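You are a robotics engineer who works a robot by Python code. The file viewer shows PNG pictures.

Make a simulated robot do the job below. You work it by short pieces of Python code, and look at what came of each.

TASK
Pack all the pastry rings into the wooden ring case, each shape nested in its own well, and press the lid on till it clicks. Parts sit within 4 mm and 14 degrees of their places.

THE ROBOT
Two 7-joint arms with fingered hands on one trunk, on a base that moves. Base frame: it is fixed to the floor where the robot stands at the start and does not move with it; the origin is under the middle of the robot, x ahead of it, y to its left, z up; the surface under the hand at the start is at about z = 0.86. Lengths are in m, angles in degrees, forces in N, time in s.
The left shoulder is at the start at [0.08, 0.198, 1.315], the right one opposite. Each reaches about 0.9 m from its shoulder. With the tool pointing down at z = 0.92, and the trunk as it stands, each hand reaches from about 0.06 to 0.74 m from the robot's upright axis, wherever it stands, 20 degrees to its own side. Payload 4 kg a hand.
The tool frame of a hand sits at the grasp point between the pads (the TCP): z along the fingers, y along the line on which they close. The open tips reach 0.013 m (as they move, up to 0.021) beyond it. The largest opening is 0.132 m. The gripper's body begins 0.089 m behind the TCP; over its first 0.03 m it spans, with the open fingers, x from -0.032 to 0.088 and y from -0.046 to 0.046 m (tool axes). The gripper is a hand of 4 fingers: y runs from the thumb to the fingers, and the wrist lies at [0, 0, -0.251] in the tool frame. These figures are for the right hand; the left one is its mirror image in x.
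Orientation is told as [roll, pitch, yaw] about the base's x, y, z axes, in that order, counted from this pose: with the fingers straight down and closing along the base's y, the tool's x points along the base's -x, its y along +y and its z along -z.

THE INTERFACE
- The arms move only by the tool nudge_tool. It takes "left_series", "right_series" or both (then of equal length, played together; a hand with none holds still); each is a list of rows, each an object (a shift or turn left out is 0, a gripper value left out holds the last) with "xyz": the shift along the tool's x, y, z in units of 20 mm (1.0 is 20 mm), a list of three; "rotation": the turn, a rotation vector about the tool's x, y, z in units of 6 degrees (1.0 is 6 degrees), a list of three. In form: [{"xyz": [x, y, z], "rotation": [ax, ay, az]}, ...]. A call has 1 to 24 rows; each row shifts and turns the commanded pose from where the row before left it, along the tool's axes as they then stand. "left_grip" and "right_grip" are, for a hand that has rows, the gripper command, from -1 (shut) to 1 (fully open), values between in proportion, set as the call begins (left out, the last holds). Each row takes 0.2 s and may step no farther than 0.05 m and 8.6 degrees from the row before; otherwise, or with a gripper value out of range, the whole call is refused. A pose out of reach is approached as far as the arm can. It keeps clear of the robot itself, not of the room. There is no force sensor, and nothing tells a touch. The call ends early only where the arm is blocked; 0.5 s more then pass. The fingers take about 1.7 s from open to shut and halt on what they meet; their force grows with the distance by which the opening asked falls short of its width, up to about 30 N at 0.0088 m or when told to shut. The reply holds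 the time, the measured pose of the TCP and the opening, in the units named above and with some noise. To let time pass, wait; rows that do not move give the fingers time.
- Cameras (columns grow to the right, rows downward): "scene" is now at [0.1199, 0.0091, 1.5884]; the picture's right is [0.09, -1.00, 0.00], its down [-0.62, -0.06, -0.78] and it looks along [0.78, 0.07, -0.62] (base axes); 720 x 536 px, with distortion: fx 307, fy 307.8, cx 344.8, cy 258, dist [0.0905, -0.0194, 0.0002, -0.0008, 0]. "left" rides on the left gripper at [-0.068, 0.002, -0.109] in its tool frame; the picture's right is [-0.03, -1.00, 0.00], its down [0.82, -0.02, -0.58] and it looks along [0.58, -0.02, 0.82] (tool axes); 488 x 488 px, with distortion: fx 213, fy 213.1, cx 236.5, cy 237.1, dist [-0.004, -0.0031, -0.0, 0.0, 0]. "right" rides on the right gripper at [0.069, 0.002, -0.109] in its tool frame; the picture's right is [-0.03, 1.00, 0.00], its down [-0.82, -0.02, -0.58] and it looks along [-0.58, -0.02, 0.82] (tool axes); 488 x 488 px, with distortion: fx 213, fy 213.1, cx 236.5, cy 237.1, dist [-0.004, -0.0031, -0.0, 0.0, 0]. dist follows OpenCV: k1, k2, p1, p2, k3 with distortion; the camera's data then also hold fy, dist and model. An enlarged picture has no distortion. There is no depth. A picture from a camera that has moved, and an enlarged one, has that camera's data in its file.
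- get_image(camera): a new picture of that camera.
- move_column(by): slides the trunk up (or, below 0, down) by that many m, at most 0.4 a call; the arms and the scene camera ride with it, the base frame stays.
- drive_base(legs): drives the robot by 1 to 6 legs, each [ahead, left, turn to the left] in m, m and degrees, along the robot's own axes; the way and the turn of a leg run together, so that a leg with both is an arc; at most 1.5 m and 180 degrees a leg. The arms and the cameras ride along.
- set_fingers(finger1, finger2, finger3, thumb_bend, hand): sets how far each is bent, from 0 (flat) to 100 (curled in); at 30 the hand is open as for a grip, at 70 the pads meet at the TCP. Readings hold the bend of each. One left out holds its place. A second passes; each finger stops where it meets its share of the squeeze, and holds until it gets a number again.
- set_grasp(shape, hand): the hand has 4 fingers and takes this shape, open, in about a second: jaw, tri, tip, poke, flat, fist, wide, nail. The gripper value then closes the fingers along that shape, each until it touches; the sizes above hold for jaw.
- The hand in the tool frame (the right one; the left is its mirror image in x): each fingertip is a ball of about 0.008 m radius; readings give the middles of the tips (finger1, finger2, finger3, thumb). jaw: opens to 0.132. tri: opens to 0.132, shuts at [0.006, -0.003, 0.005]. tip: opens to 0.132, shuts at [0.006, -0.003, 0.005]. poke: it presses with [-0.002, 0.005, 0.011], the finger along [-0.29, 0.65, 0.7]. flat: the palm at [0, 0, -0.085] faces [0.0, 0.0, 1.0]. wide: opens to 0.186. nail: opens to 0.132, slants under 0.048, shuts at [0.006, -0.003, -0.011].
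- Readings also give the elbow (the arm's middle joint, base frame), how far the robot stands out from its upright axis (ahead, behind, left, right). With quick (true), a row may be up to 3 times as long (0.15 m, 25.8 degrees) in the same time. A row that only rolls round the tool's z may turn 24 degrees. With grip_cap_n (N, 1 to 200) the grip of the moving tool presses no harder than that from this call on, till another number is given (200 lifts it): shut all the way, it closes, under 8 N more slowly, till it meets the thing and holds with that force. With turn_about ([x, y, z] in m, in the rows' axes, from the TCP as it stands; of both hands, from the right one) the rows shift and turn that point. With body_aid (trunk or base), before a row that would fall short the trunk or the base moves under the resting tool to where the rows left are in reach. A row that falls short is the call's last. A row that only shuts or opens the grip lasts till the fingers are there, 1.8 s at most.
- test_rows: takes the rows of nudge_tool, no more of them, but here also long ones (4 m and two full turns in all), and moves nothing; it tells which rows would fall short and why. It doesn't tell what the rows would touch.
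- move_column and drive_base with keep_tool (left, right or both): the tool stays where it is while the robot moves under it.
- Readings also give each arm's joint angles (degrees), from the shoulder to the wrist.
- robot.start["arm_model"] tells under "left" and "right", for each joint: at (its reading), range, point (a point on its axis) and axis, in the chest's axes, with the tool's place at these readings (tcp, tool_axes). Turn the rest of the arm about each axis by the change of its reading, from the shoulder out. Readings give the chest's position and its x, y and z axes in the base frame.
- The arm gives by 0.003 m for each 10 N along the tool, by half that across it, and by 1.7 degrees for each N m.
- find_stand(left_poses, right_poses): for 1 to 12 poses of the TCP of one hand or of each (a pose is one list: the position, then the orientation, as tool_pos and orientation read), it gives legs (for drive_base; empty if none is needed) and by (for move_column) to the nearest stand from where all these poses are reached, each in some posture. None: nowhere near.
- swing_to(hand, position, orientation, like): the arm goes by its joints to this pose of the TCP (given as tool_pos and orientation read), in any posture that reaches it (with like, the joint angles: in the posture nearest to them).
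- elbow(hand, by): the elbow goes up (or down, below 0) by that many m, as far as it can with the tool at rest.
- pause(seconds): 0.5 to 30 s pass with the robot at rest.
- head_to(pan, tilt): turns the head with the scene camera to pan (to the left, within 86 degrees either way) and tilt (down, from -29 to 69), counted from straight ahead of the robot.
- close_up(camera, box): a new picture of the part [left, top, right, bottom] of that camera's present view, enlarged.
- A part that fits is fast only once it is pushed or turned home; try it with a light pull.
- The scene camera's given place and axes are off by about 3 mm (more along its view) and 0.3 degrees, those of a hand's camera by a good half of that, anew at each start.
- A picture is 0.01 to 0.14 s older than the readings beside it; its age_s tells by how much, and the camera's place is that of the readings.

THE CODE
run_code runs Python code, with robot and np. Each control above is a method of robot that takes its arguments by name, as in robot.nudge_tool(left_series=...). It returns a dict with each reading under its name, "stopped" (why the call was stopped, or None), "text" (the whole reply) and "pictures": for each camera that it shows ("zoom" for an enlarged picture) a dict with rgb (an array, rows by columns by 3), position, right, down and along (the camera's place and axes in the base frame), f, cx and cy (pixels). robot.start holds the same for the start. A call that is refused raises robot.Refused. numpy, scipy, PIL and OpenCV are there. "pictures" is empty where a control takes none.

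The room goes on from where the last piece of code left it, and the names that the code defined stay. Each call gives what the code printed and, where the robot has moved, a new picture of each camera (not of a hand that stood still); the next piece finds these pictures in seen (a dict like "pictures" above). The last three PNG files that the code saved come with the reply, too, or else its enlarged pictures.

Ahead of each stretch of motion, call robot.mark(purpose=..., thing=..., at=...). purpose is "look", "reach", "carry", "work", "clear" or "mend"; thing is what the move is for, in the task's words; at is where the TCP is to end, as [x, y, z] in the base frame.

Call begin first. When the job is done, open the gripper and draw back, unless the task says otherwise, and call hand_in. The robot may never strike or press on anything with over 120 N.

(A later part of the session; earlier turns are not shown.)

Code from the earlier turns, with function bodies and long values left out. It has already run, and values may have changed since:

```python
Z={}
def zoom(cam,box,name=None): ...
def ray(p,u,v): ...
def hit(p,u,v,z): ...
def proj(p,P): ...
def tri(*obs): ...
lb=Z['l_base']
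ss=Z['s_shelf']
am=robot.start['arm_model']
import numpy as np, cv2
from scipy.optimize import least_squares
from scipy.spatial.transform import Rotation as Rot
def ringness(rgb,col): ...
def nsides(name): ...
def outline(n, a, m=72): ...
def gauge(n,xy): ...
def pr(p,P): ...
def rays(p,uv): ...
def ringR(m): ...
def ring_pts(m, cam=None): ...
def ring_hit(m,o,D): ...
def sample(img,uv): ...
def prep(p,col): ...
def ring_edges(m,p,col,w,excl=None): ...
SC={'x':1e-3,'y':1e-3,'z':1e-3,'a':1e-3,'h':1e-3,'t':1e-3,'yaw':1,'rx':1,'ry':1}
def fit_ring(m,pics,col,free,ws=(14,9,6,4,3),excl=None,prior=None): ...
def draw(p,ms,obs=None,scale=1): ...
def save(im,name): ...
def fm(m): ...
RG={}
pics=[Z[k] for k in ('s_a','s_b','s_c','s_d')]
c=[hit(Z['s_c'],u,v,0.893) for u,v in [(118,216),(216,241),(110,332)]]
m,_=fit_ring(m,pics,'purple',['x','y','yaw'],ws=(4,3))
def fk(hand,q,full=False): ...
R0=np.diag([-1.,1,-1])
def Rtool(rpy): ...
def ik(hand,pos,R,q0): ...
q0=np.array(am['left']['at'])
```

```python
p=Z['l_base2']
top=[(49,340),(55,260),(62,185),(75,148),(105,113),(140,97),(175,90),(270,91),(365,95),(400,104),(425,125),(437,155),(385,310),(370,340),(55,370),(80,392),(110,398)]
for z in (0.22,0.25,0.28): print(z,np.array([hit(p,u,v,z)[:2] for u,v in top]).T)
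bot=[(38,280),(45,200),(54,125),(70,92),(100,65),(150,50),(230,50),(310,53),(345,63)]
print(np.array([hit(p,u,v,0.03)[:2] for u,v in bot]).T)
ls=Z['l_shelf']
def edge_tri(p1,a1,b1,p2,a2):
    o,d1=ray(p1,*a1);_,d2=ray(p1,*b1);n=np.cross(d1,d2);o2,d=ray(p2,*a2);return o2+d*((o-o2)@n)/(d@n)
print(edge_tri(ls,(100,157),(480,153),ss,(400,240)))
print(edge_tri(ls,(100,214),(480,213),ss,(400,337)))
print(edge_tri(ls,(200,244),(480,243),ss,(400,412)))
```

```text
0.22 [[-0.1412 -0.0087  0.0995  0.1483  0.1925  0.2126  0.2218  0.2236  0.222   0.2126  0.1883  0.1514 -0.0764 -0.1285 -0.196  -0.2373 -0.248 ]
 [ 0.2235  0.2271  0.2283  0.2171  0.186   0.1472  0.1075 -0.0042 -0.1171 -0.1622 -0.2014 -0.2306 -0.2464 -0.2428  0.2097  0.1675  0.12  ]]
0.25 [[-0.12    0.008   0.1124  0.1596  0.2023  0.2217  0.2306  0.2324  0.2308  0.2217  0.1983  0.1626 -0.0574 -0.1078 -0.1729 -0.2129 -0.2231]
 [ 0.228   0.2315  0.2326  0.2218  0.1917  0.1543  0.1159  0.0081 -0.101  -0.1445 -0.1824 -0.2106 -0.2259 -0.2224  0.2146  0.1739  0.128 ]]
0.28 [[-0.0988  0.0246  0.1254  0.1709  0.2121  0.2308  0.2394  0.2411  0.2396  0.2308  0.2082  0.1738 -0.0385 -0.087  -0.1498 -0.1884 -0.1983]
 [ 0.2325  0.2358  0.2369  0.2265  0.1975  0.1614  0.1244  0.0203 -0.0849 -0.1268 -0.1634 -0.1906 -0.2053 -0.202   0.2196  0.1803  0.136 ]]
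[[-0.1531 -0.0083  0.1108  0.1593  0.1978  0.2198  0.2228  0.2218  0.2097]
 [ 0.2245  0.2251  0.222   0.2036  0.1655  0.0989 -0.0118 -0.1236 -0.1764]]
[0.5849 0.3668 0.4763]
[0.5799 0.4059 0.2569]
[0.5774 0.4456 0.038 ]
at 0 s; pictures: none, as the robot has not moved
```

```python
rr=[robot.get_image(camera='left') for i in range(6)]
print(rr[0].keys()); 
for x in rr: print(x.get('time_s'),x.get('left_tool_pos'),x.get('left_orientation'),x['pictures']['left']['position'],x['pictures']['left']['along'],x['pictures']['left']['right'])
print(rr[0]['text'])
def chest(bx,by,th,z=1.314): return np.array([bx,by,z]),Rot.from_euler('z',th,degrees=True).as_matrix()
c,Rc=chest(0.265,0.19,-40)
def ikw(hand,pos,yaw,q0,c=c,Rc=Rc): return ik(hand,Rc.T@(np.array(pos)-c),Rc.T@Rtool([0,0,yaw]),q0)
for k in ('rd_orange','rd_purple','sq_green','sq_yellow','sq_purple'):
    for yaw in (0,):
        print(k,*ikw('left',[RG[k]['x'],RG[k]['y'],0.885],yaw,np.array([30,0,60,55,60,-150,138.])))
for yaw in (-180,-135,-90,-45,0,45,90,135): print('hexwell',yaw,*ikw('left',[0.705,-0.187,0.885],yaw,np.array([-20,40,10,55,50,-130,0.])))
for yaw in (0,45,70,90): print('right park',yaw,*ikw('right',[0.60,-0.40,1.0],yaw,np.array(am['right']['at'])))
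```

```text
dict_keys(['stopped', 'text', 'taken', 'pictures'])
None None None [0.4784 0.3539 1.0966] [-0.5774 -0.0148 -0.8163] [ 0.0266 -0.9997 -0.0008]
None None None [0.4784 0.3539 1.0966] [-0.5774 -0.0148 -0.8163] [ 0.0266 -0.9997 -0.0008]
None None None [0.4784 0.3539 1.0966] [-0.5774 -0.0148 -0.8163] [ 0.0266 -0.9997 -0.0008]
None None None [0.4784 0.3539 1.0966] [-0.5774 -0.0148 -0.8163] [ 0.0266 -0.9997 -0.0008]
None None None [0.4784 0.3539 1.0966] [-0.5774 -0.0148 -0.8163] [ 0.0266 -0.9997 -0.0008]
None None None [0.4784 0.3539 1.0966] [-0.5774 -0.0148 -0.8163] [ 0.0266 -0.9997 -0.0008]
taken
rd_orange [  24.5396   47.0204   16.9021   28.3649   37.0554 -112.9825  142.5418] 0.0004354590073974475
rd_purple [  66.4501   51.7429   11.1608   28.0602   35.9403 -111.0119   99.613 ] 0.0006102762001672054
sq_green [  38.6169  -55.7      58.4557  109.4376   59.4715 -147.197   150.8988] 0.0001389437147819753
sq_yellow [  90.6734  -29.9576   55.6139   90.617    68.3115 -157.6757  107.7382] 0.00018271496659558282
sq_purple [   2.2295  -66.       84.8625   84.1573   47.1793 -127.892   172.    ] 9.070613601072564
hexwell -180 [ -21.9574   32.3777   15.2346   58.3223   50.2105 -134.6165   22.1036] 5.385734112215965e-05
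hexwell -135 [ -21.9589   29.9126   21.3927   53.4994   48.8411 -132.6107   65.7341] 0.00012526827575622568
hexwell -90 [ -21.9601   27.354    28.3999   47.4446   47.0126 -129.8485  108.9047] 0.00019513063054426563
hexwell -45 [ -21.9603   25.0595   35.654    40.4211   44.8385 -126.4288  151.728 ] 0.00026219197053145067
hexwell 0 [ -21.9598   38.4056    1.5691   67.6083   52.3519 -137.6527 -155.7506] 0.0002899620897095029
hexwell 45 [ -21.9583   37.4191    3.7101   66.269    52.1026 -137.3052 -111.0016] 0.00020404751770245348
hexwell 90 [ -21.957    36.1395    6.533    64.4423   51.7248 -136.7757  -66.3811] 0.00011957375916456597
hexwell 135 [ -21.9567   34.4783   10.2919   61.8928   51.1343 -135.9407  -21.9726] 4.2424254740527154e-05
right park 0 [  3.8847  37.4615  29.246   49.5164 111.3702 157.7904 -22.4832] 0.0001402153844871576
right park 45 [  3.8878  34.9614  36.8269  42.3276 116.5943 151.8187 -62.2605] 0.00019749677326106623
right park 70 [  3.8909  33.8597  40.7239  38.2614 119.2073 148.6891 -84.6495] 0.00022861282748139336
right park 90 [   3.8936   33.1296   43.6783   34.9757  121.1764  146.2565 -102.6822] 0.0002534887448647631
at 0 s; pictures: none, as the robot has not moved
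```

```python
LOG=[]
def keep(r):
    global ST
    ST=r; LOG.append(r); return r
def brief(r):
    print('t',r['time_s'],'stopped',r['stopped'],'| L',r['left_tool_pos'],r['left_orientation'],'w',r['left_width'],r['left_joint angles'])
th=np.radians(-40)
v=Rot.from_euler('z',-th/2).as_matrix()[:2,:2]@np.array([0.264,0.188])/(np.sin(th/2)/(th/2))
print(v)
robot.mark(purpose='reach',thing='pastry rings',at=[0.804,0.195,0.987])
r=keep(robot.drive_base(legs=[[float(v[0]),float(v[1]),-40.0]]))
print(r['text'])
```

```text
[0.1876 0.2725]
time_s: 2.9
left_tool_pos: [0.8048, 0.2037, 0.9859]
left_orientation: [-0.2, 0.1, -39.3]
left_width: 0.1321
left_shape: jaw
left_bend: [30.0, 30.0, 30.0, 30.0]
left_fingertips: [[-0.0185, 0.0743, 0.0049], [0.0182, 0.074, 0.0045], [0.0184, -0.0743, 0.0051], [-0.0181, -0.0743, 0.005]]
left_joint angles: [25.1, -32.9, 95.6, 55.2, 73.4, -162.9, 138.2]
left_elbow: [0.5259, 0.271, 1.1303]
right_tool_pos: [0.7278, -0.2184, 0.986]
right_orientation: [0.0, 0.1, -39.2]
right_width: 0.1319
right_shape: jaw
right_bend: [30.0, 30.0, 30.0, 30.0]
right_fingertips: [[0.018, 0.074, 0.0051], [-0.0178, 0.0745, 0.0052], [-0.0182, -0.0742, 0.0048], [0.0184, -0.0732, 0.0051]]
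right_joint angles: [-18.0, 43.5, 11.9, 62.7, 105.7, 164.0, 33.7]
right_elbow: [0.458, -0.1156, 1.1263]
trunk travel left (down, up): [-0.724, 0.116]
robot x, y, heading: [0.2632, 0.1925, -39.1]
stands out: [0.677, 0.275, 0.435, 0.282]
chest position: [0.2688, 0.1882, 1.3149]
chest axes: [[0.7738, -0.6335, -0.003], [0.6335, 0.7738, -0.0012], [0.003, -0.001, 1.0]]
head pan, tilt: [5.2, 38.2]
at 3 s; pictures: scene, right, left
```

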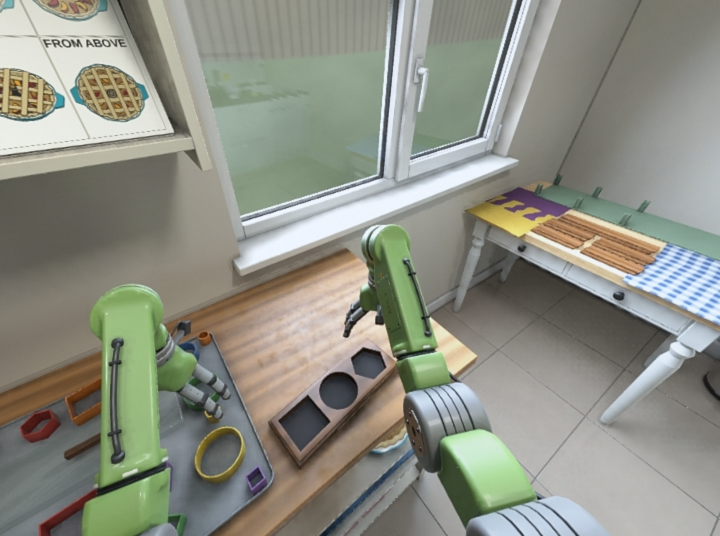

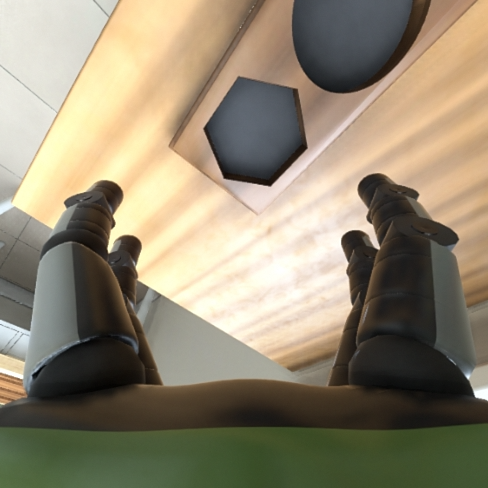

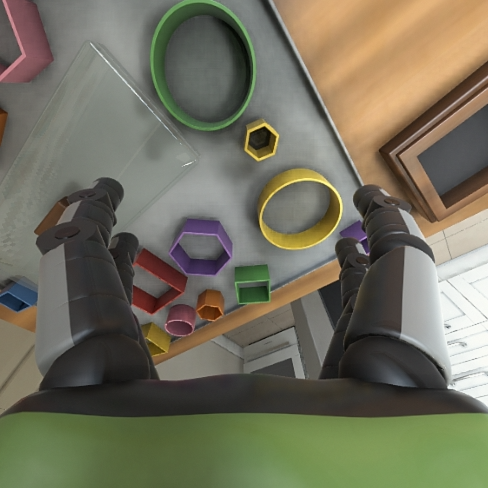

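```python
def relcam(r,hand):
    p=r['pictures'][hand] if hand in r['pictures'] else seen[hand]
    Rt=Rtool(r[hand+'_orientation']);t=np.array(r[hand+'_tool_pos'])
    return Rt.T@(p['position']-t),Rt.T@np.array([p['right'],p['down'],p['along']]).T
print(ST['pictures'].keys())
for h in ('left','right'):
    print(h,*relcam(robot.start,h));print(h,*relcam(ST,h))
for k,v in seen.items(): print(k,{a:b for a,b in v.items() if a!='rgb'})
zoom('scene',[255,335,405,475],'s1_case')
zoom('right',[160,20,360,220],'r1_hex')
zoom('left',[140,0,380,240],'l1_a')
```

```text
dict_keys([])
left [-0.0687  0.0024 -0.1098] [[-0.0283  0.816   0.5774]
 [-0.9997 -0.0236 -0.0158]
 [ 0.0008 -0.5776  0.8163]]
left [-0.0697  0.0018 -0.1095] [[-0.025   0.8161  0.5775]
 [-0.9996 -0.0211 -0.0136]
 [ 0.001  -0.5777  0.8163]]
right [ 0.0707  0.0007 -0.1109] [[-0.0243 -0.8169 -0.5763]
 [ 0.9997 -0.0193 -0.0149]
 [ 0.001  -0.5765  0.8171]]
right [ 0.0695  0.0019 -0.1093] [[-0.0268 -0.8168 -0.5764]
 [ 0.9996 -0.0207 -0.0172]
 [ 0.0022 -0.5766  0.817 ]]
scene {'position': array([0.3641, 0.1216, 1.5884]), 'right': array([-0.5613, -0.8276,  0.0009]), 'down': array([-0.5143,  0.348 , -0.7838]), 'along': array([ 0.6484, -0.4404, -0.621 ]), 'f': 307.0, 'cx': 344.8, 'cy': 258.0, 'fy': 307.8, 'dist': array([ 0.0905, -0.0194,  0.0002, -0.0008,  0.    ]), 'model': 'radial', 'age_s': 0.031}
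right {'position': array([ 0.6753, -0.1731,  1.0954]), 'right': array([ 0.6526,  0.7577, -0.0022]), 'down': array([ 0.6207, -0.5329,  0.5752]), 'along': array([ 0.4347, -0.3767, -0.818 ]), 'f': 213.0, 'cx': 236.5, 'cy': 237.1, 'fy': 213.1, 'dist': array([-0.004 , -0.0031, -0.    ,  0.    ,  0.    ]), 'model': 'radial', 'age_s': 0.028}
left {'position': array([0.8603, 0.1611, 1.0953]), 'right': array([-0.6138, -0.7894,  0.0024]), 'down': array([-0.6428,  0.5015,  0.5792]), 'along': array([-0.4584,  0.3539, -0.8152]), 'f': 213.0, 'cx': 236.5, 'cy': 237.1, 'fy': 213.1, 'dist': array([-0.004 , -0.0031, -0.    ,  0.    ,  0.    ]), 'model': 'radial', 'age_s': 0.041}
at 3 s; pictures: 023_zoom.png, 024_zoom.png, 025_zoom.png
```

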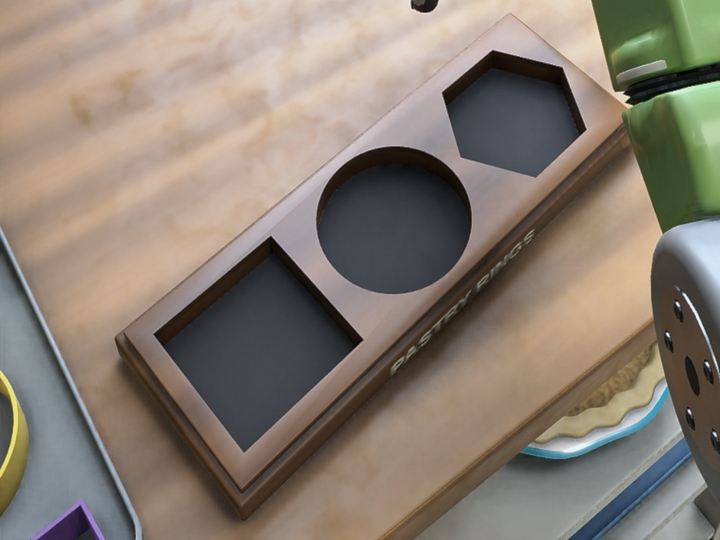

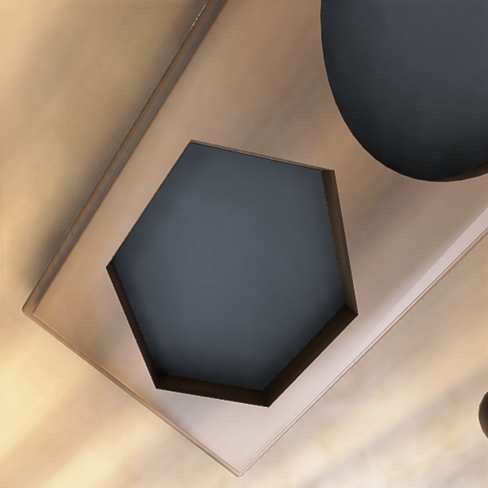

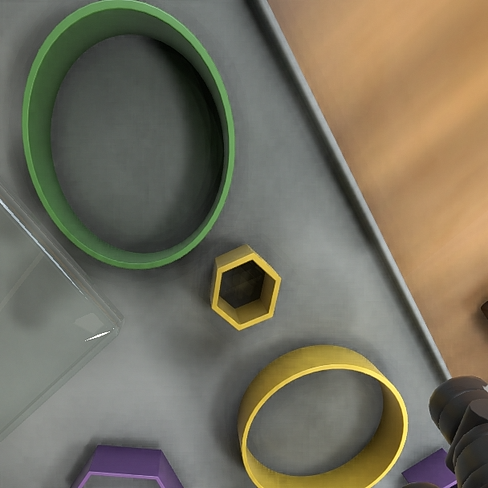

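```python
zoom('right',[270,0,440,110],'r1_rd')
zoom('left',[130,150,370,350],'l1_b')
zoom('left',[368,50,488,230],'l1_c')
zoom('scene',[180,400,300,510],'s1_b')
zoom('scene',[10,370,130,470],'s1_c')
for k,p in Z.items(): p['cam']={'s':'scene','r':'right','l':'left'}[k[0]]; p['name']=k
s1=Z['s1_case'];rh=Z['r1_hex']
hs=[(492,51),(563,67),(585,131),(535,177),(460,157),(442,92)]
hr=[(269,406),(156,388),(106,267),(191,140),(335,170),(358,313)]
for a,b in zip(hs,hr): print(tri((s1,*a),(rh,*b)))
for z in (0.885,):
    q=np.array([hit(s1,u,v,z) for u,v in [(154,334),(271,236),(363,341),(244,452)]]);print(q,q.mean(0),np.linalg.norm(q-np.roll(q,1,0),axis=1))
    q=np.array([hit(s1,u,v,z) for u,v in hs]);print(q,q.mean(0),np.linalg.norm(q-np.roll(q,1,0),axis=1))
    print(hit(s1,394,219,z))
```

```text
(array([ 0.7598, -0.2032,  0.879 ]), [0.0039, 0.0039])
(array([ 0.7263, -0.2392,  0.868 ]), [0.0025, 0.0025])
(array([ 0.6778, -0.2187,  0.8734]), [0.0011, 0.0011])
(array([ 0.6686, -0.1689,  0.8809]), [0.0023, 0.0023])
(array([ 0.7051, -0.1377,  0.8844]), [0.0034, 0.0034])
(array([ 0.7485, -0.1546,  0.8869]), [0.0037, 0.0037])
[[ 0.7093  0.0625  0.885 ]
 [ 0.7225 -0.0179  0.885 ]
 [ 0.6418 -0.0306  0.885 ]
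 [ 0.6291  0.0493  0.885 ]] [0.6757 0.0158 0.885 ] [0.0813 0.0814 0.0817 0.0809]
[[ 0.7525 -0.2014  0.885 ]
 [ 0.7163 -0.2326  0.885 ]
 [ 0.6722 -0.2142  0.885 ]
 [ 0.6652 -0.1688  0.885 ]
 [ 0.7016 -0.1388  0.885 ]
 [ 0.7455 -0.156   0.885 ]] [ 0.7089 -0.1853  0.885 ] [0.046  0.0477 0.0478 0.0459 0.0472 0.0471]
[ 0.6909 -0.0831  0.885 ]
at 3 s; pictures: 028_zoom.png, 029_zoom.png, 030_zoom.png
```

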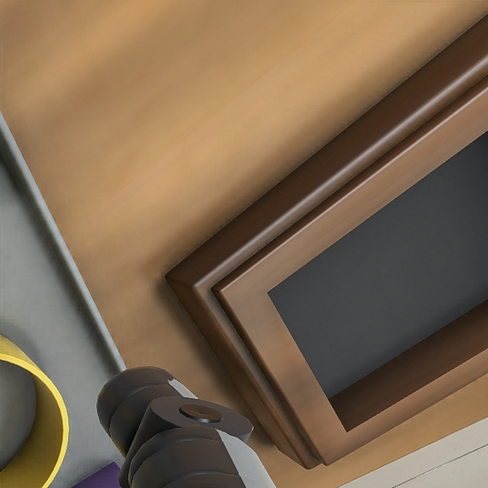

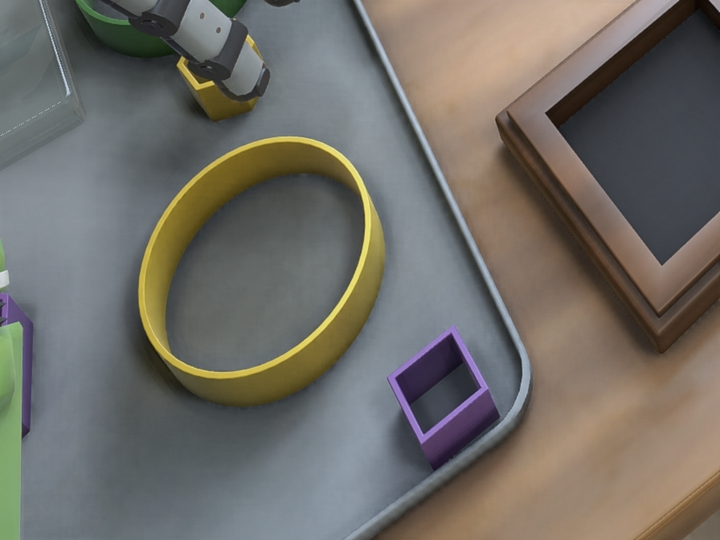

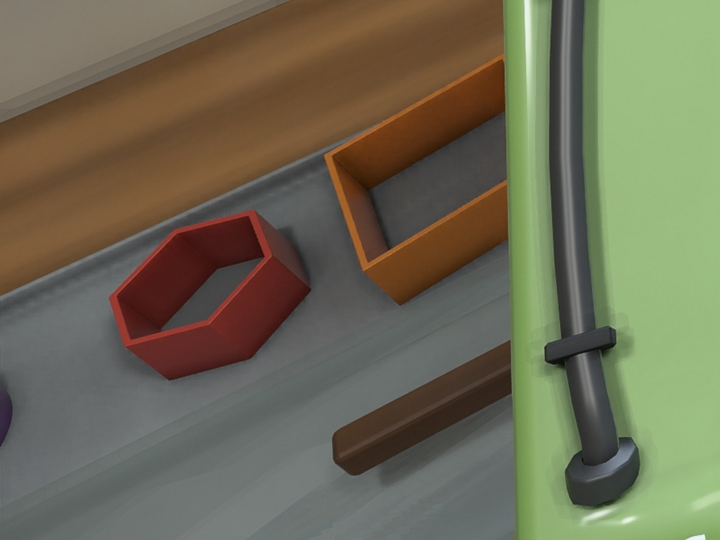

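```python
lib2=r'''
CAL={c:np.zeros(6) for c in ('scene','left','right')}
def cor(p,cal=None):
    # picture with the mount error taken out (mm, degrees in the camera's axes)
    c=(cal or CAL)[p['cam']]
    R=np.array([p['right'],p['down'],p['along']]).T
    U,_,Vt=np.linalg.svd(R);R=U@Vt
    R2=R@Rot.from_rotvec(np.radians(c[3:])).as_matrix()
    q=dict(p);q['position']=p['position']+R@c[:3]*1e-3;q['right'],q['down'],q['along']=R2.T;q['raw']=p
    return q
def corp(p,col=None):
    prep(p,col);return cor(p)
def well_edges(m,p,w,excl=None,bottom=True):
    prep(p,None)
    mm=dict(m,t=0);P,T,K=ring_pts(mm,p['position']);uv=pr(p,P);t=pr(p,P+T*1e-4)-uv;t/=np.linalg.norm(t,axis=1,keepdims=True)+1e-12
    nr=np.c_[t[:,1],-t[:,0]]
    C=np.array([m['x'],m['y'],m['z']]);cc=np.where((K==0)[:,None],pr(p,C),pr(p,C-[0,0,m['h']]))
    nr[((uv-cc)*nr).sum(1)<0]*=-1
    H,W=p['rgb'].shape[:2]
    o=p['position'];D=rays(p,uv+nr*3);X=o+D*((m['z']-o[2])/D[:,2:3]);vis=gauge(m['n'],((X-C)@ringR(m))[:,:2])<m['a']
    D=rays(p,uv-nr*1);X=o+D*((m['z']-m['h']-o[2])/D[:,2:3]);wall=gauge(m['n'],((X-C)@ringR(m))[:,:2])>m['a']
    D=rays(p,uv-nr*6);X=o+D*((m['z']-m['h']-o[2])/D[:,2:3]);wall4=gauge(m['n'],((X-C)@ringR(m))[:,:2])>m['a']
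    ok=(((K==0)&(wall==wall4))|((K==1)&vis&bottom))&(uv[:,0]>3)&(uv[:,0]<W-4)&(uv[:,1]>3)&(uv[:,1]<H-4)&((P-o)@p['along']>0.02)
    if excl is not None: ok&=~excl(p,uv,P)
    idx=np.where(ok)[0]
    if len(idx)==0: return idx,np.zeros((0,2)),np.zeros((0,2)),0
    s=np.arange(-w-3,w+3.01,.5);Q=uv[idx,None]+s[None,:,None]*nr[idx,None]
    L=sample(p['lab'],Q);g=np.gradient(L,axis=1)
    top=(K[idx]==0)[:,None]
    G=np.where(top,np.clip(g[...,0],0,None)+.0,np.clip(g[...,2]*.7+g[...,1]*.5-g[...,0]*.7,0,None))
    sc=G*np.exp(-.5*(s/(w*1.0))**2)
    j=np.clip(sc.argmax(1),4,len(s)-5);ii=np.arange(len(idx))
    out=L[ii,j+4];inn=L[ii,j-4]
    good=np.where(top[:,0],(G[ii,j]>1.0)&(out[:,1]>1.5)&(inn[:,0]<45),(G[ii,j]>.4)&(inn[:,0]<45)&(np.hypot(inn[:,1],inn[:,2])<12))
    a,b,c=G[ii,j-1],G[ii,j],G[ii,j+1];den=a-2*b+c
    off=np.where(den<-1e-6,.5*(a-c)/np.where(den<-1e-6,den,-1),0).clip(-1,1)
    E=uv[idx]+(s[j]+off*.5)[:,None]*nr[idx]
    return idx[good],E[good],nr[idx][good],len(idx)
def fit_well(m,pics,free,ws=(14,9,6,4,3),excl=None,bottom=True):
    m=dict(m,t=0);free=[f for f in free if not(f=='yaw' and m['n']==0)]
    for w in ws:
        obs=[(p,)+well_edges(m,p,w,excl,bottom and w<7) for p in pics]
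        def res(x):
            mm=dict(m)
            for f,v in zip(free,x): mm[f]=m[f]+v*SC[f]
            return np.concatenate([((pr(p,ring_pts(mm,p['position'])[0][i])-E)*nr).sum(1) for p,i,E,nr,_ in obs if len(i)]+[np.array(x)*.05])
        r=least_squares(res,np.zeros(len(free)),loss='cauchy',f_scale=max(.7,w/5))
        for f,v in zip(free,r.x): m[f]+=v*SC[f]
    m['rms']=float(np.median(np.abs(r.fun))*1.48);m['cnt']=sum(len(o[1]) for o in obs);m['of']=sum(o[4] for o in obs)
    return m,obs
'''
open('lib2.py','w').write(lib2); exec(lib2)
WL={'sq':dict(n=4,x=.6757,y=.0158,z=.884,a=.0407,h=.02,t=0,yaw=9.),'rd':dict(n=0,x=.6909,y=-.0831,z=.884,a=.0457,h=.02,t=0,yaw=0),'hx':dict(n=6,x=.7089,y=-.1853,z=.884,a=.0407,h=.02,t=0,yaw=9.-20)}
q=np.array([hit(s1,u,v,.884) for u,v in hs]);d=q-q.mean(0);WL['hx']['yaw']=float(np.mean((np.degrees(np.arctan2(d[:,1],d[:,0]))+30+30)%60-30));print(WL['hx']['yaw'])
WOB={};ims=[]
for k,pn in [('sq','s1_case'),('rd','s1_case'),('hx','s1_case'),('hx','r1_hex'),('rd','r1_rd'),('sq','r_b'),('rd','r_a'),('sq','l1_c'),('sq','s_case')]:
    p=corp(Z[pn]);m,obs=fit_well(WL[k],[p],['x','y','yaw','a','h'] if pn not in('l1_c',) else ['x','y','yaw','h'],ws=(20,14,9,6,4,3));print(k,pn,fm(m));WOB[(k,pn)]=obs[0]
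    ims.append(cv2.resize(draw(p,[],obs),(480,420)))
save(np.vstack([np.hstack(ims[i:i+3]) for i in (0,3,6)]),'w.png')
```

```text
8.95698146931459
sq s1_case x=676.5 y=15.8 z=884.0 a=41.0 h=19.8 t=0.0 yaw=9.4 rms=0.10 n=107/107
rd s1_case x=692.9 y=-84.1 z=884.0 a=46.0 h=19.8 t=0.0 yaw=0.0 rms=0.11 n=98/98
hx s1_case x=709.6 y=-185.9 z=884.0 a=40.9 h=19.8 t=0.0 yaw=9.4 rms=0.11 n=105/105
hx r1_hex x=715.8 y=-184.5 z=884.0 a=42.5 h=20.7 t=0.0 yaw=9.5 rms=0.12 n=97/97
rd r1_rd x=698.2 y=-79.0 z=884.0 a=47.7 h=20.9 t=0.0 yaw=0.0 rms=0.12 n=64/64
sq r_b x=682.8 y=17.2 z=884.0 a=42.6 h=21.0 t=0.0 yaw=9.6 rms=0.26 n=114/118
rd r_a x=700.2 y=-86.6 z=884.0 a=47.7 h=20.3 t=0.0 yaw=0.0 rms=0.10 n=102/102
sq l1_c x=676.8 y=10.5 z=884.0 a=40.7 h=18.1 t=0.0 yaw=9.5 rms=0.10 n=58/58
sq s_case x=675.4 y=17.5 z=884.0 a=40.9 h=20.1 t=0.0 yaw=9.3 rms=0.26 n=62/91
at 3 s; pictures: w.png
```

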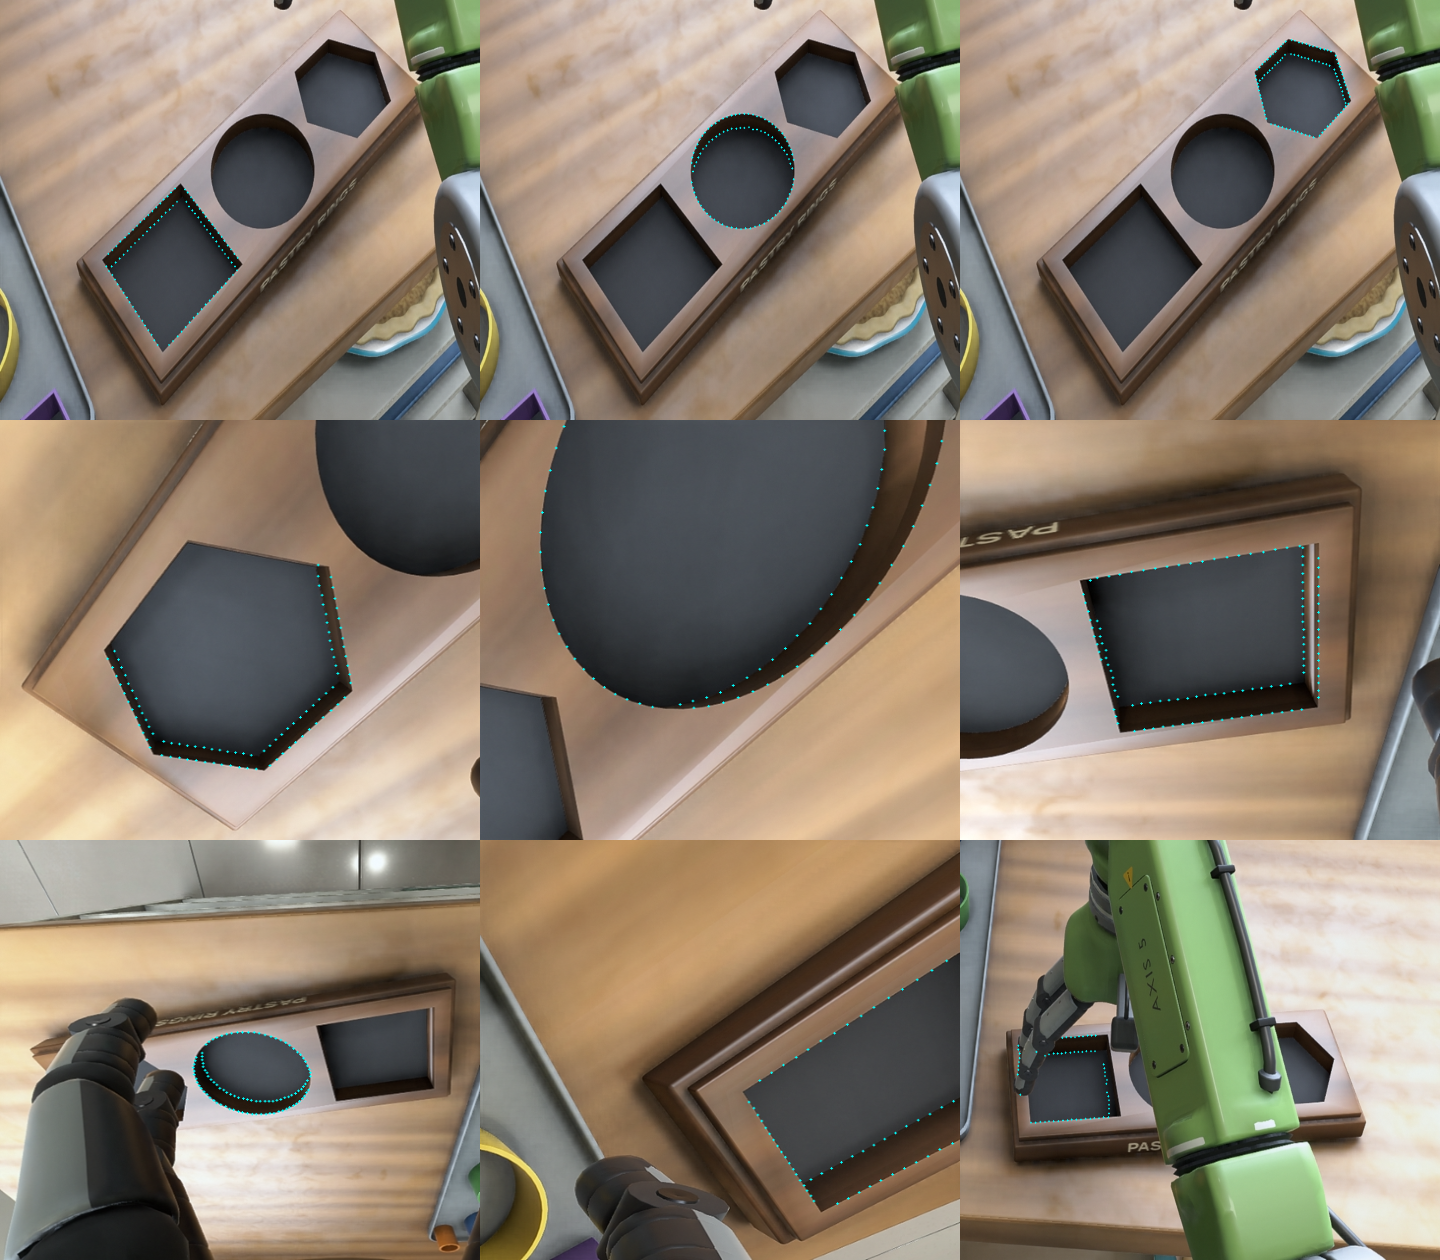

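```python
ROB={}
NOM={k:int(round((m['a']*1000-3.75)/5))*5+4 for k,m in RG.items()};print(NOM)
def add_ring_obs(k,pn,ws=(20,14,9,6,4,3),free=('x','y','z','yaw'),minc=25,verbose=True):
    p=corp(Z[pn],k[3:]);m,obs=fit_ring(RG[k],[p],k[3:],list(free),ws=ws,prior={'z':0.01} if 'z' in free else None)
    ok=m['cnt']>=minc and m['rms']<.45
    if verbose: print(k,pn,fm(m),ok)
    if ok: ROB[(k,pn)]=obs[0]
    return obs
for k in RG:
    RG[k]['a']=NOM[k]/1000-.0003;RG[k]['h']=.0298
    for pn in ('s_a','s_b','s_c','s_d'):
        uv=pr(Z[pn],[RG[k]['x'],RG[k]['y'],.88])[0]
        if 20<uv[0]<700 and 20<uv[1]<520: add_ring_obs(k,pn,ws=(4,3),free=('x','y'),verbose=False)
ims={}
for k,pn in [('rd_green','l1_a'),('hx_yellow','l1_a'),('rd_yellow','l1_a'),('rd_yellow','l1_b'),('hx_purple','l1_b'),('sq_green','l1_b'),('hx_orange','l1_b'),('rd_pink','l1_b'),('rd_yellow','s1_b'),('sq_purple','s1_b'),('hx_red','s1_c'),('sq_orange','s1_c')]:
    obs=add_ring_obs(k,pn)
GL=dict(zr=.893,da=-.0003,hr=.0298,t=.002,zw=.890,hw=.02,aw=.041)
def bundle(verbose=True,sigpose=(0.15,0.015)):
    rk=sorted({k for k,_ in ROB});pn=sorted({n for _,n in list(ROB)+list(WOB)})
    poses=sorted({tuple(Z[n]['position']) for n in pn})
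    x0=np.r_[np.concatenate([CAL[c] for c in CAL]),[GL[k]*1000 for k in GL],np.concatenate([[RG[k]['x']*1000,RG[k]['y']*1000,RG[k]['yaw']] for k in rk]),np.concatenate([[WL[k]['x']*1000,WL[k]['y']*1000,WL[k]['yaw']] for k in WL])]
    def un(x):
        cal={c:x[6*i:6*i+6] for i,c in enumerate(CAL)};g={k:x[18+i]/1000 for i,k in enumerate(GL)};o=18+len(GL)
        rg={k:dict(RG[k],x=x[o+3*i]/1000,y=x[o+3*i+1]/1000,yaw=x[o+3*i+2] if RG[k]['n'] else 0,z=g['zr'],a=NOM[k]/1000+g['da'],h=g['hr'],t=g['t']) for i,k in enumerate(rk)};o+=3*len(rk)
        wl={k:dict(WL[k],x=x[o+3*i]/1000,y=x[o+3*i+1]/1000,yaw=x[o+3*i+2] if WL[k]['n'] else 0,z=g['zw'],h=g['hw'],a=g['aw']+(.005 if k=='rd' else 0)) for i,k in enumerate(WL)}
        return cal,g,rg,wl
    def res(x,det=False):
        cal,g,rg,wl=un(x);ps={n:cor(Z[n],cal) for n in pn};out=[]
        for D,M in ((ROB,rg),(WOB,wl)):
            for (k,n),(_,i,E,nr,_) in D.items():
                e=((pr(ps[n],ring_pts(M[k],ps[n]['position'])[0][i])-E)*nr).sum(1)
                if det: print(k,n,len(e),round(float(np.median(np.abs(e))*1.48),2),end=' | ')
                out.append(e)
        e=np.concatenate(out);e=np.sign(e)*np.sqrt(np.log1p((e/.7)**2))*.7/.6/2.5
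        pri=[cal['scene']/[2,2,4,.25,.25,.25],cal['left']/[1.3,1.3,2,.15,.15,.15],cal['right']/[1.3,1.3,2,.15,.15,.15],(x-x0)*1e-3]
        return np.concatenate([e]+pri)
    r=least_squares(res,x0,max_nfev=25)
    cal,g,rg,wl=un(r.x)
    sd=np.sqrt(np.diag(np.linalg.inv(r.jac.T@r.jac)))
    for c in cal: CAL[c]=cal[c].copy()
    GL.update(g);WL.update(wl)
    for k in rg:
        if k not in globals().get('MOVED',()): RG[k]=rg[k]
    if verbose:
        res(r.x,True);print()
        for i,c in enumerate(CAL): print(c,CAL[c].round(2),'sd',sd[6*i:6*i+6].round(2))
        print({k:(round(v*1000,2),round(sd[18+i],2)) for i,(k,v) in enumerate(GL.items())})
        for k in WL: print(k,fm(WL[k]))
        print('sd well',sd[-9:].round(2))
for k in WL: WL[k]['z']=.89
import time;t0=time.time();bundle();print(time.time()-t0)
for k in RG: print(k,fm(RG[k]))
```

```text
{'sq_red': 39, 'hx_blue': 39, 'sq_blue': 19, 'rd_red': 19, 'rd_purple': 29, 'hx_red': 24, 'sq_orange': 34, 'hx_pink': 29, 'rd_blue': 34, 'rd_orange': 14, 'rd_green': 39, 'hx_yellow': 14, 'hx_purple': 34, 'rd_yellow': 44, 'sq_purple': 14, 'sq_green': 24, 'hx_orange': 19, 'rd_pink': 24, 'sq_yellow': 29}
rd_green l1_a x=881.3 y=175.1 z=896.7 a=38.7 h=29.8 t=2.0 yaw=0.0 rms=0.19 n=127/138 True
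hx_yellow l1_a x=814.9 y=168.4 z=897.2 a=13.7 h=29.8 t=2.0 yaw=-15.6 rms=0.26 n=126/153 True
rd_yellow l1_a x=726.6 y=177.8 z=896.5 a=43.7 h=29.8 t=2.0 yaw=0.0 rms=0.18 n=132/132 True
rd_yellow l1_b x=726.5 y=177.8 z=896.4 a=43.7 h=29.8 t=2.0 yaw=0.0 rms=0.22 n=152/153 True
hx_purple l1_b x=753.5 y=299.6 z=895.9 a=33.7 h=29.8 t=2.0 yaw=16.8 rms=0.36 n=142/143 True
sq_green l1_b x=659.7 y=287.1 z=897.2 a=23.7 h=29.8 t=2.0 yaw=58.5 rms=0.18 n=131/132 True
hx_orange l1_b x=661.7 y=367.3 z=896.7 a=18.7 h=29.8 t=2.0 yaw=8.1 rms=0.12 n=86/86 True
rd_pink l1_b x=661.9 y=433.9 z=896.8 a=23.7 h=29.8 t=2.0 yaw=0.0 rms=0.34 n=80/95 True
rd_yellow s1_b x=719.8 y=180.6 z=895.1 a=43.7 h=29.8 t=2.0 yaw=0.0 rms=0.24 n=149/154 True
sq_purple s1_b x=634.7 y=138.3 z=900.3 a=13.7 h=29.8 t=2.0 yaw=4.8 rms=0.30 n=150/150 True
hx_red s1_c x=993.1 y=466.4 z=894.9 a=23.7 h=29.8 t=2.0 yaw=43.1 rms=0.19 n=112/124 True
sq_orange s1_c x=998.1 y=383.9 z=893.4 a=33.7 h=29.8 t=2.0 yaw=10.6 rms=0.11 n=69/138 True
sq_red s_a 138 0.17 | sq_red s_b 84 0.18 | sq_red s_c 138 0.22 | sq_red s_d 84 0.12 | hx_blue s_a 151 0.14 | hx_blue s_c 151 0.15 | sq_blue s_a 94 0.12 | rd_red s_a 95 0.16 | rd_purple s_a 108 0.19 | hx_red s_a 99 0.16 | hx_red s_b 99 0.19 | sq_orange s_a 82 0.18 | sq_orange s_b 86 0.18 | hx_pink s_b 141 0.24 | rd_blue s_b 132 0.21 | rd_orange s_b 96 0.15 | rd_green s_b 131 0.14 | hx_yellow s_b 113 0.28 | hx_yellow s_d 113 0.26 | hx_purple s_a 84 0.15 | hx_purple s_b 122 0.18 | hx_purple s_c 83 0.16 | hx_purple s_d 122 0.13 | rd_yellow s_b 108 0.21 | rd_yellow s_d 144 0.16 | sq_green s_c 129 0.13 | sq_green s_d 130 0.12 | hx_orange s_c 119 0.15 | hx_orange s_d 98 0.18 | rd_pink s_c 129 0.15 | sq_yellow s_c 65 0.14 | rd_green l1_a 127 0.16 | hx_yellow l1_a 126 0.21 | rd_yellow l1_a 132 0.14 | rd_yellow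 l1_b 152 0.17 | hx_purple l1_b 142 0.27 | sq_green l1_b 131 0.24 | hx_orange l1_b 86 0.23 | rd_pink l1_b 80 0.48 | rd_yellow s1_b 149 0.22 | sq_purple s1_b 150 0.24 | hx_red s1_c 112 0.15 | sq_orange s1_c 69 0.09 | sq s1_case 107 0.27 | rd s1_case 98 0.35 | hx s1_case 105 0.41 | hx r1_hex 97 0.32 | rd r1_rd 64 0.23 | sq r_b 114 0.62 | rd r_a 102 0.36 | sq l1_c 58 0.23 | sq s_case 62 0.9 | 
scene [-1.22 -3.35  1.64  0.22 -0.03 -0.09] sd [0.72 0.94 0.88 0.02 0.06 0.06]
left [-0.47  0.05  0.51 -0.03  0.04 -0.03] sd [0.69 0.9  1.01 0.05 0.07 0.07]
right [-2.61  0.55  3.49 -0.1   0.13 -0.1 ] sd [0.5  0.75 0.93 0.08 0.09 0.08]
{'zr': (np.float64(895.54), np.float64(1.11)), 'da': (np.float64(-0.14), np.float64(0.04)), 'hr': (np.float64(29.6), np.float64(0.08)), 't': (np.float64(2.15), np.float64(0.05)), 'zw': (np.float64(889.42), np.float64(1.11)), 'hw': (np.float64(19.96), np.float64(0.15)), 'aw': (np.float64(40.94), np.float64(0.06))}
sq x=680.8 y=13.6 z=889.4 a=40.9 h=20.0 t=0.0 yaw=9.6 rms=0.00 n=0/0
rd x=697.6 y=-86.1 z=889.4 a=45.9 h=20.0 t=0.0 yaw=0.0 rms=0.00 n=0/0
hx x=714.8 y=-187.6 z=889.4 a=40.9 h=20.0 t=0.0 yaw=9.6 rms=0.00 n=0/0
sd well [   0.49    0.5     0.15    0.42    0.47 1000.      0.39    0.45    0.27]
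90.36792278289795
sq_red x=753.4 y=407.2 z=895.5 a=38.9 h=29.6 t=2.2 yaw=4.6 rms=0.20 n=436/436
hx_blue x=758.4 y=530.2 z=895.5 a=38.9 h=29.6 t=2.2 yaw=11.5 rms=0.24 n=301/301
sq_blue x=858.6 y=582.4 z=895.5 a=18.9 h=29.6 t=2.2 yaw=-10.6 rms=0.08 n=133/133
rd_red x=931.9 y=588.0 z=895.5 a=18.9 h=29.6 t=2.2 yaw=0.0 rms=0.10 n=95/95
rd_purple x=998.7 y=563.7 z=895.5 a=28.9 h=29.6 t=2.2 yaw=0.0 rms=0.11 n=108/116
hx_red x=999.4 y=465.1 z=895.5 a=23.9 h=29.6 t=2.2 yaw=43.4 rms=0.11 n=200/200
sq_orange x=1003.4 y=381.9 z=895.5 a=33.9 h=29.6 t=2.2 yaw=10.7 rms=0.14 n=173/247
hx_pink x=999.6 y=280.7 z=895.5 a=28.9 h=29.6 t=2.2 yaw=-11.1 rms=0.26 n=141/141
rd_blue x=1005.7 y=193.7 z=895.5 a=33.9 h=29.6 t=2.2 yaw=0.0 rms=0.16 n=133/134
rd_orange x=1034.0 y=135.0 z=895.5 a=13.9 h=29.6 t=2.2 yaw=0.0 rms=0.12 n=97/97
rd_green x=881.3 y=175.8 z=895.5 a=38.9 h=29.6 t=2.2 yaw=0.0 rms=0.19 n=207/227
hx_yellow x=814.6 y=169.0 z=895.5 a=13.9 h=29.6 t=2.2 yaw=-15.7 rms=0.13 n=228/228
hx_purple x=753.3 y=300.2 z=895.5 a=33.9 h=29.6 t=2.2 yaw=16.8 rms=0.15 n=410/475
rd_yellow x=726.1 y=178.3 z=895.5 a=43.9 h=29.6 t=2.2 yaw=0.0 rms=0.23 n=253/262
sq_purple x=642.8 y=135.9 z=895.5 a=13.9 h=29.6 t=2.2 yaw=5.0 rms=0.60 n=87/87
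sq_green x=658.3 y=288.3 z=895.5 a=23.9 h=29.6 t=2.2 yaw=58.3 rms=0.16 n=284/284
hx_orange x=660.7 y=368.4 z=895.5 a=18.9 h=29.6 t=2.2 yaw=7.7 rms=0.19 n=265/265
rd_pink x=660.8 y=435.5 z=895.5 a=23.9 h=29.6 t=2.2 yaw=0.0 rms=0.23 n=162/163
sq_yellow x=653.4 y=533.9 z=895.5 a=28.9 h=29.6 t=2.2 yaw=-10.9 rms=0.11 n=99/167
at 3 s; pictures: none, as the robot has not moved
```

```python
def zoomc(cam,box,name):
    p=zoom(cam,[int(b) for b in box],name);p['cam']=cam;p['name']=name;return p
zoomc('left',[50,20,220,190],'l1_lid')
zoomc('left',[160,125,220,185],'l1_lid2')
def enh(im,k=2.5):
    f=im.astype(float);b=cv2.GaussianBlur(f,(0,0),25);return np.clip(128+(f-b)*k,0,255).astype(np.uint8)
a=cv2.resize(enh(Z['s_a']['rgb'][150:370,260:720],4),None,fx=2,fy=2,interpolation=cv2.INTER_CUBIC)
b=cv2.resize(enh(Z['s_b']['rgb'][150:370,0:460],4),None,fx=2,fy=2,interpolation=cv2.INTER_CUBIC)
save(np.vstack([a,b]),'lid.png')
save(cv2.resize(enh(Z['l1_lid']['rgb'],3),None,fx=2,fy=2,interpolation=cv2.INTER_CUBIC),'lid2.png')
save(cv2.resize(enh(Z['l1_lid2']['rgb'],3),None,fx=2,fy=2,interpolation=cv2.INTER_CUBIC),'lid3.png')
```

```text
at 3 s; pictures: lid.png, lid2.png, lid3.png
```

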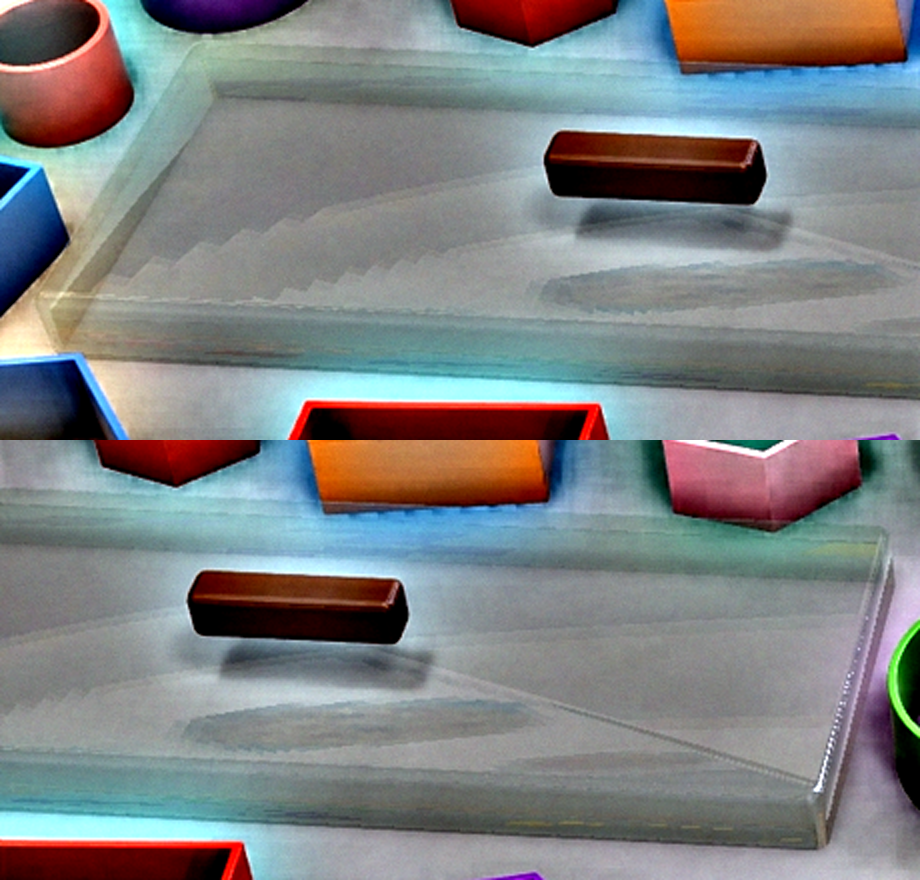

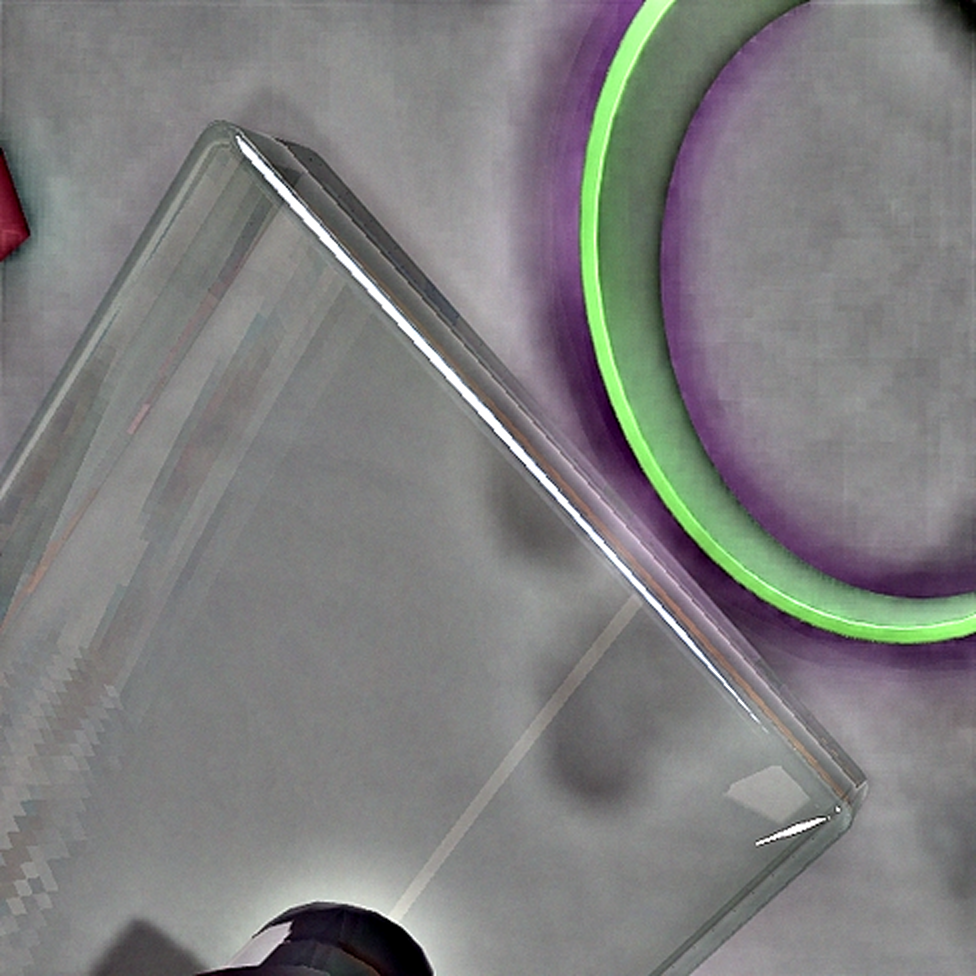

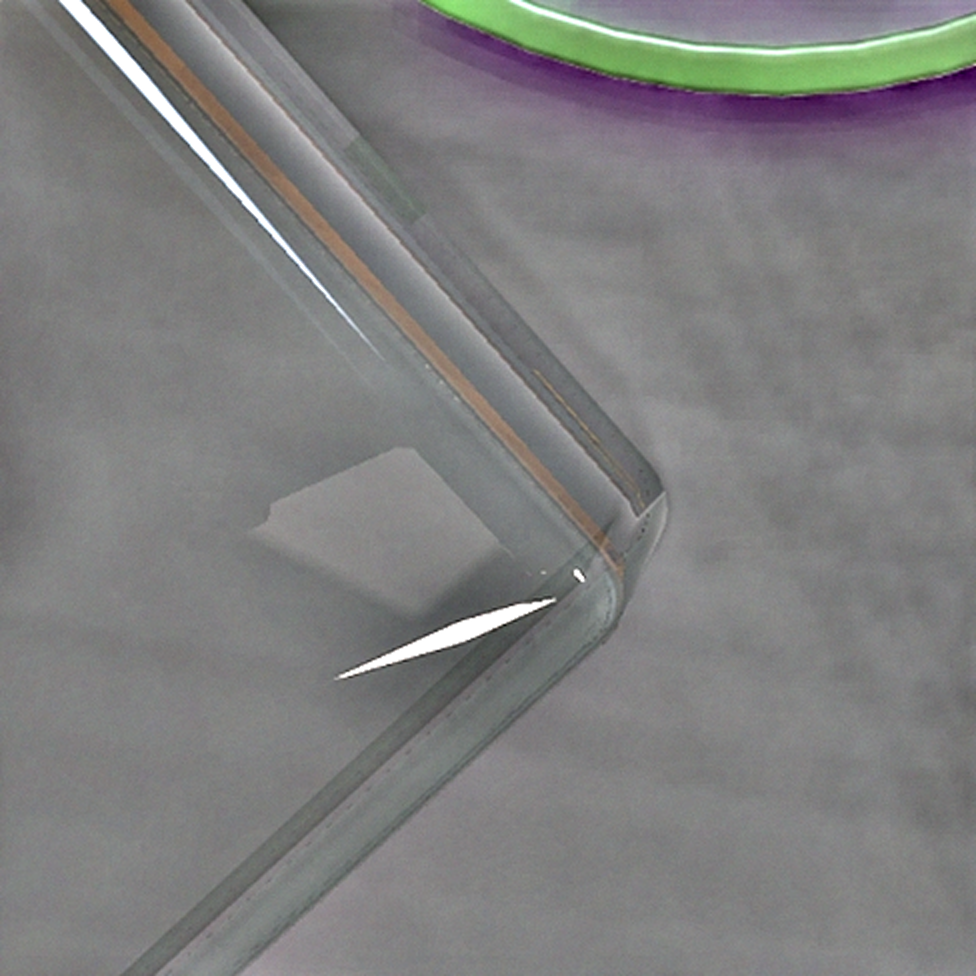

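```python
sa=cor(Z['s_a']);sb=cor(Z['s_b']);ll=cor(Z['l1_lid'])
A=lambda u,v:(260+(u+.5)/2-.5,150+(v+.5)/2-.5);B=lambda u,v:((u+.5)/2-.5,150+(v-440+.5)/2-.5)
print('bottom',hit(sa,*A(58,357),.866),hit(sb,*B(826,848),.866),hit(ll,871/2,790/2,.866))
print('top nr',tri((sb,*B(818,793)),(ll,853/2,818/2)),'fr',tri((sb,*B(888,527)),(ll,216/2,113/2)))
for z in (.885,.888,.891):
    q=np.array([hit(sa,*A(38,297),z),hit(sb,*B(818,793),z),hit(sb,*B(888,527),z),hit(sa,*A(198,41),z)]);print(z,q[:,:2].ravel(),q.mean(0),np.linalg.norm(q-np.roll(q,1,0),axis=1))
print('handle',tri((sb,*B(190,592)),(cor(Z['s1_c']),333,432)))
for z in (.9,.905,.91): print(z,[hit(sb,*B(u,v),z) for u,v in [(188,600),(395,609),(403,579),(198,571)]])
print([hit(sb,*B(u,v),.888) for u,v in [(196,635),(400,644)]])
s1c=cor(s1)
print('case step',[hit(s1c,u,v,.8894) for u,v in [(123,333),(243,490),(511,13),(628,112)]])
print('case base',[hit(s1c,u,v,.862) for u,v in [(119,353),(244,521)]])
```

```text
bottom [0.8275 0.5429 0.866 ] [0.8361 0.2261 0.866 ] [0.8345 0.227  0.866 ]
top nr (array([0.8355, 0.2263, 0.8876]), [0.0001, 0.0001]) fr (array([0.9495, 0.2294, 0.8867]), [0.0, 0.0])
0.885 [0.8313 0.5449 0.838  0.227  0.9515 0.2299 0.9436 0.5474] [0.8911 0.3873 0.885 ] [0.1122 0.318  0.1135 0.3176]
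0.888 [0.8283 0.5427 0.835  0.2261 0.9479 0.229  0.9401 0.5451] [0.8878 0.3857 0.888 ] [0.1118 0.3166 0.113  0.3162]
0.891 [0.8253 0.5404 0.8319 0.2252 0.9444 0.2281 0.9366 0.5428] [0.8846 0.3841 0.891 ] [0.1113 0.3153 0.1125 0.3149]
handle (array([0.9112, 0.428 , 0.8787]), [0.0019, 0.0019])
0.9 [array([0.8835, 0.4166, 0.9   ]), array([0.8852, 0.357 , 0.9   ]), array([0.8981, 0.3586, 0.9   ]), array([0.8961, 0.418 , 0.9   ])]
0.905 [array([0.878 , 0.4136, 0.905 ]), array([0.8797, 0.3545, 0.905 ]), array([0.8925, 0.3561, 0.905 ]), array([0.8905, 0.4151, 0.905 ])]
0.91 [array([0.8725, 0.4107, 0.91  ]), array([0.8741, 0.352 , 0.91  ]), array([0.8869, 0.3536, 0.91  ]), array([0.8849, 0.4121, 0.91  ])]
[array([0.8822, 0.4162, 0.888 ]), array([0.8838, 0.3571, 0.888 ])]
case step [array([0.724 , 0.074 , 0.8894]), array([0.6187, 0.0555, 0.8894]), array([ 0.7753, -0.2326,  0.8894]), array([ 0.6727, -0.2476,  0.8894])]
case base [array([0.7289, 0.0785, 0.862 ]), array([0.6157, 0.0591, 0.862 ])]
at 3 s; pictures: none, as the robot has not moved
```

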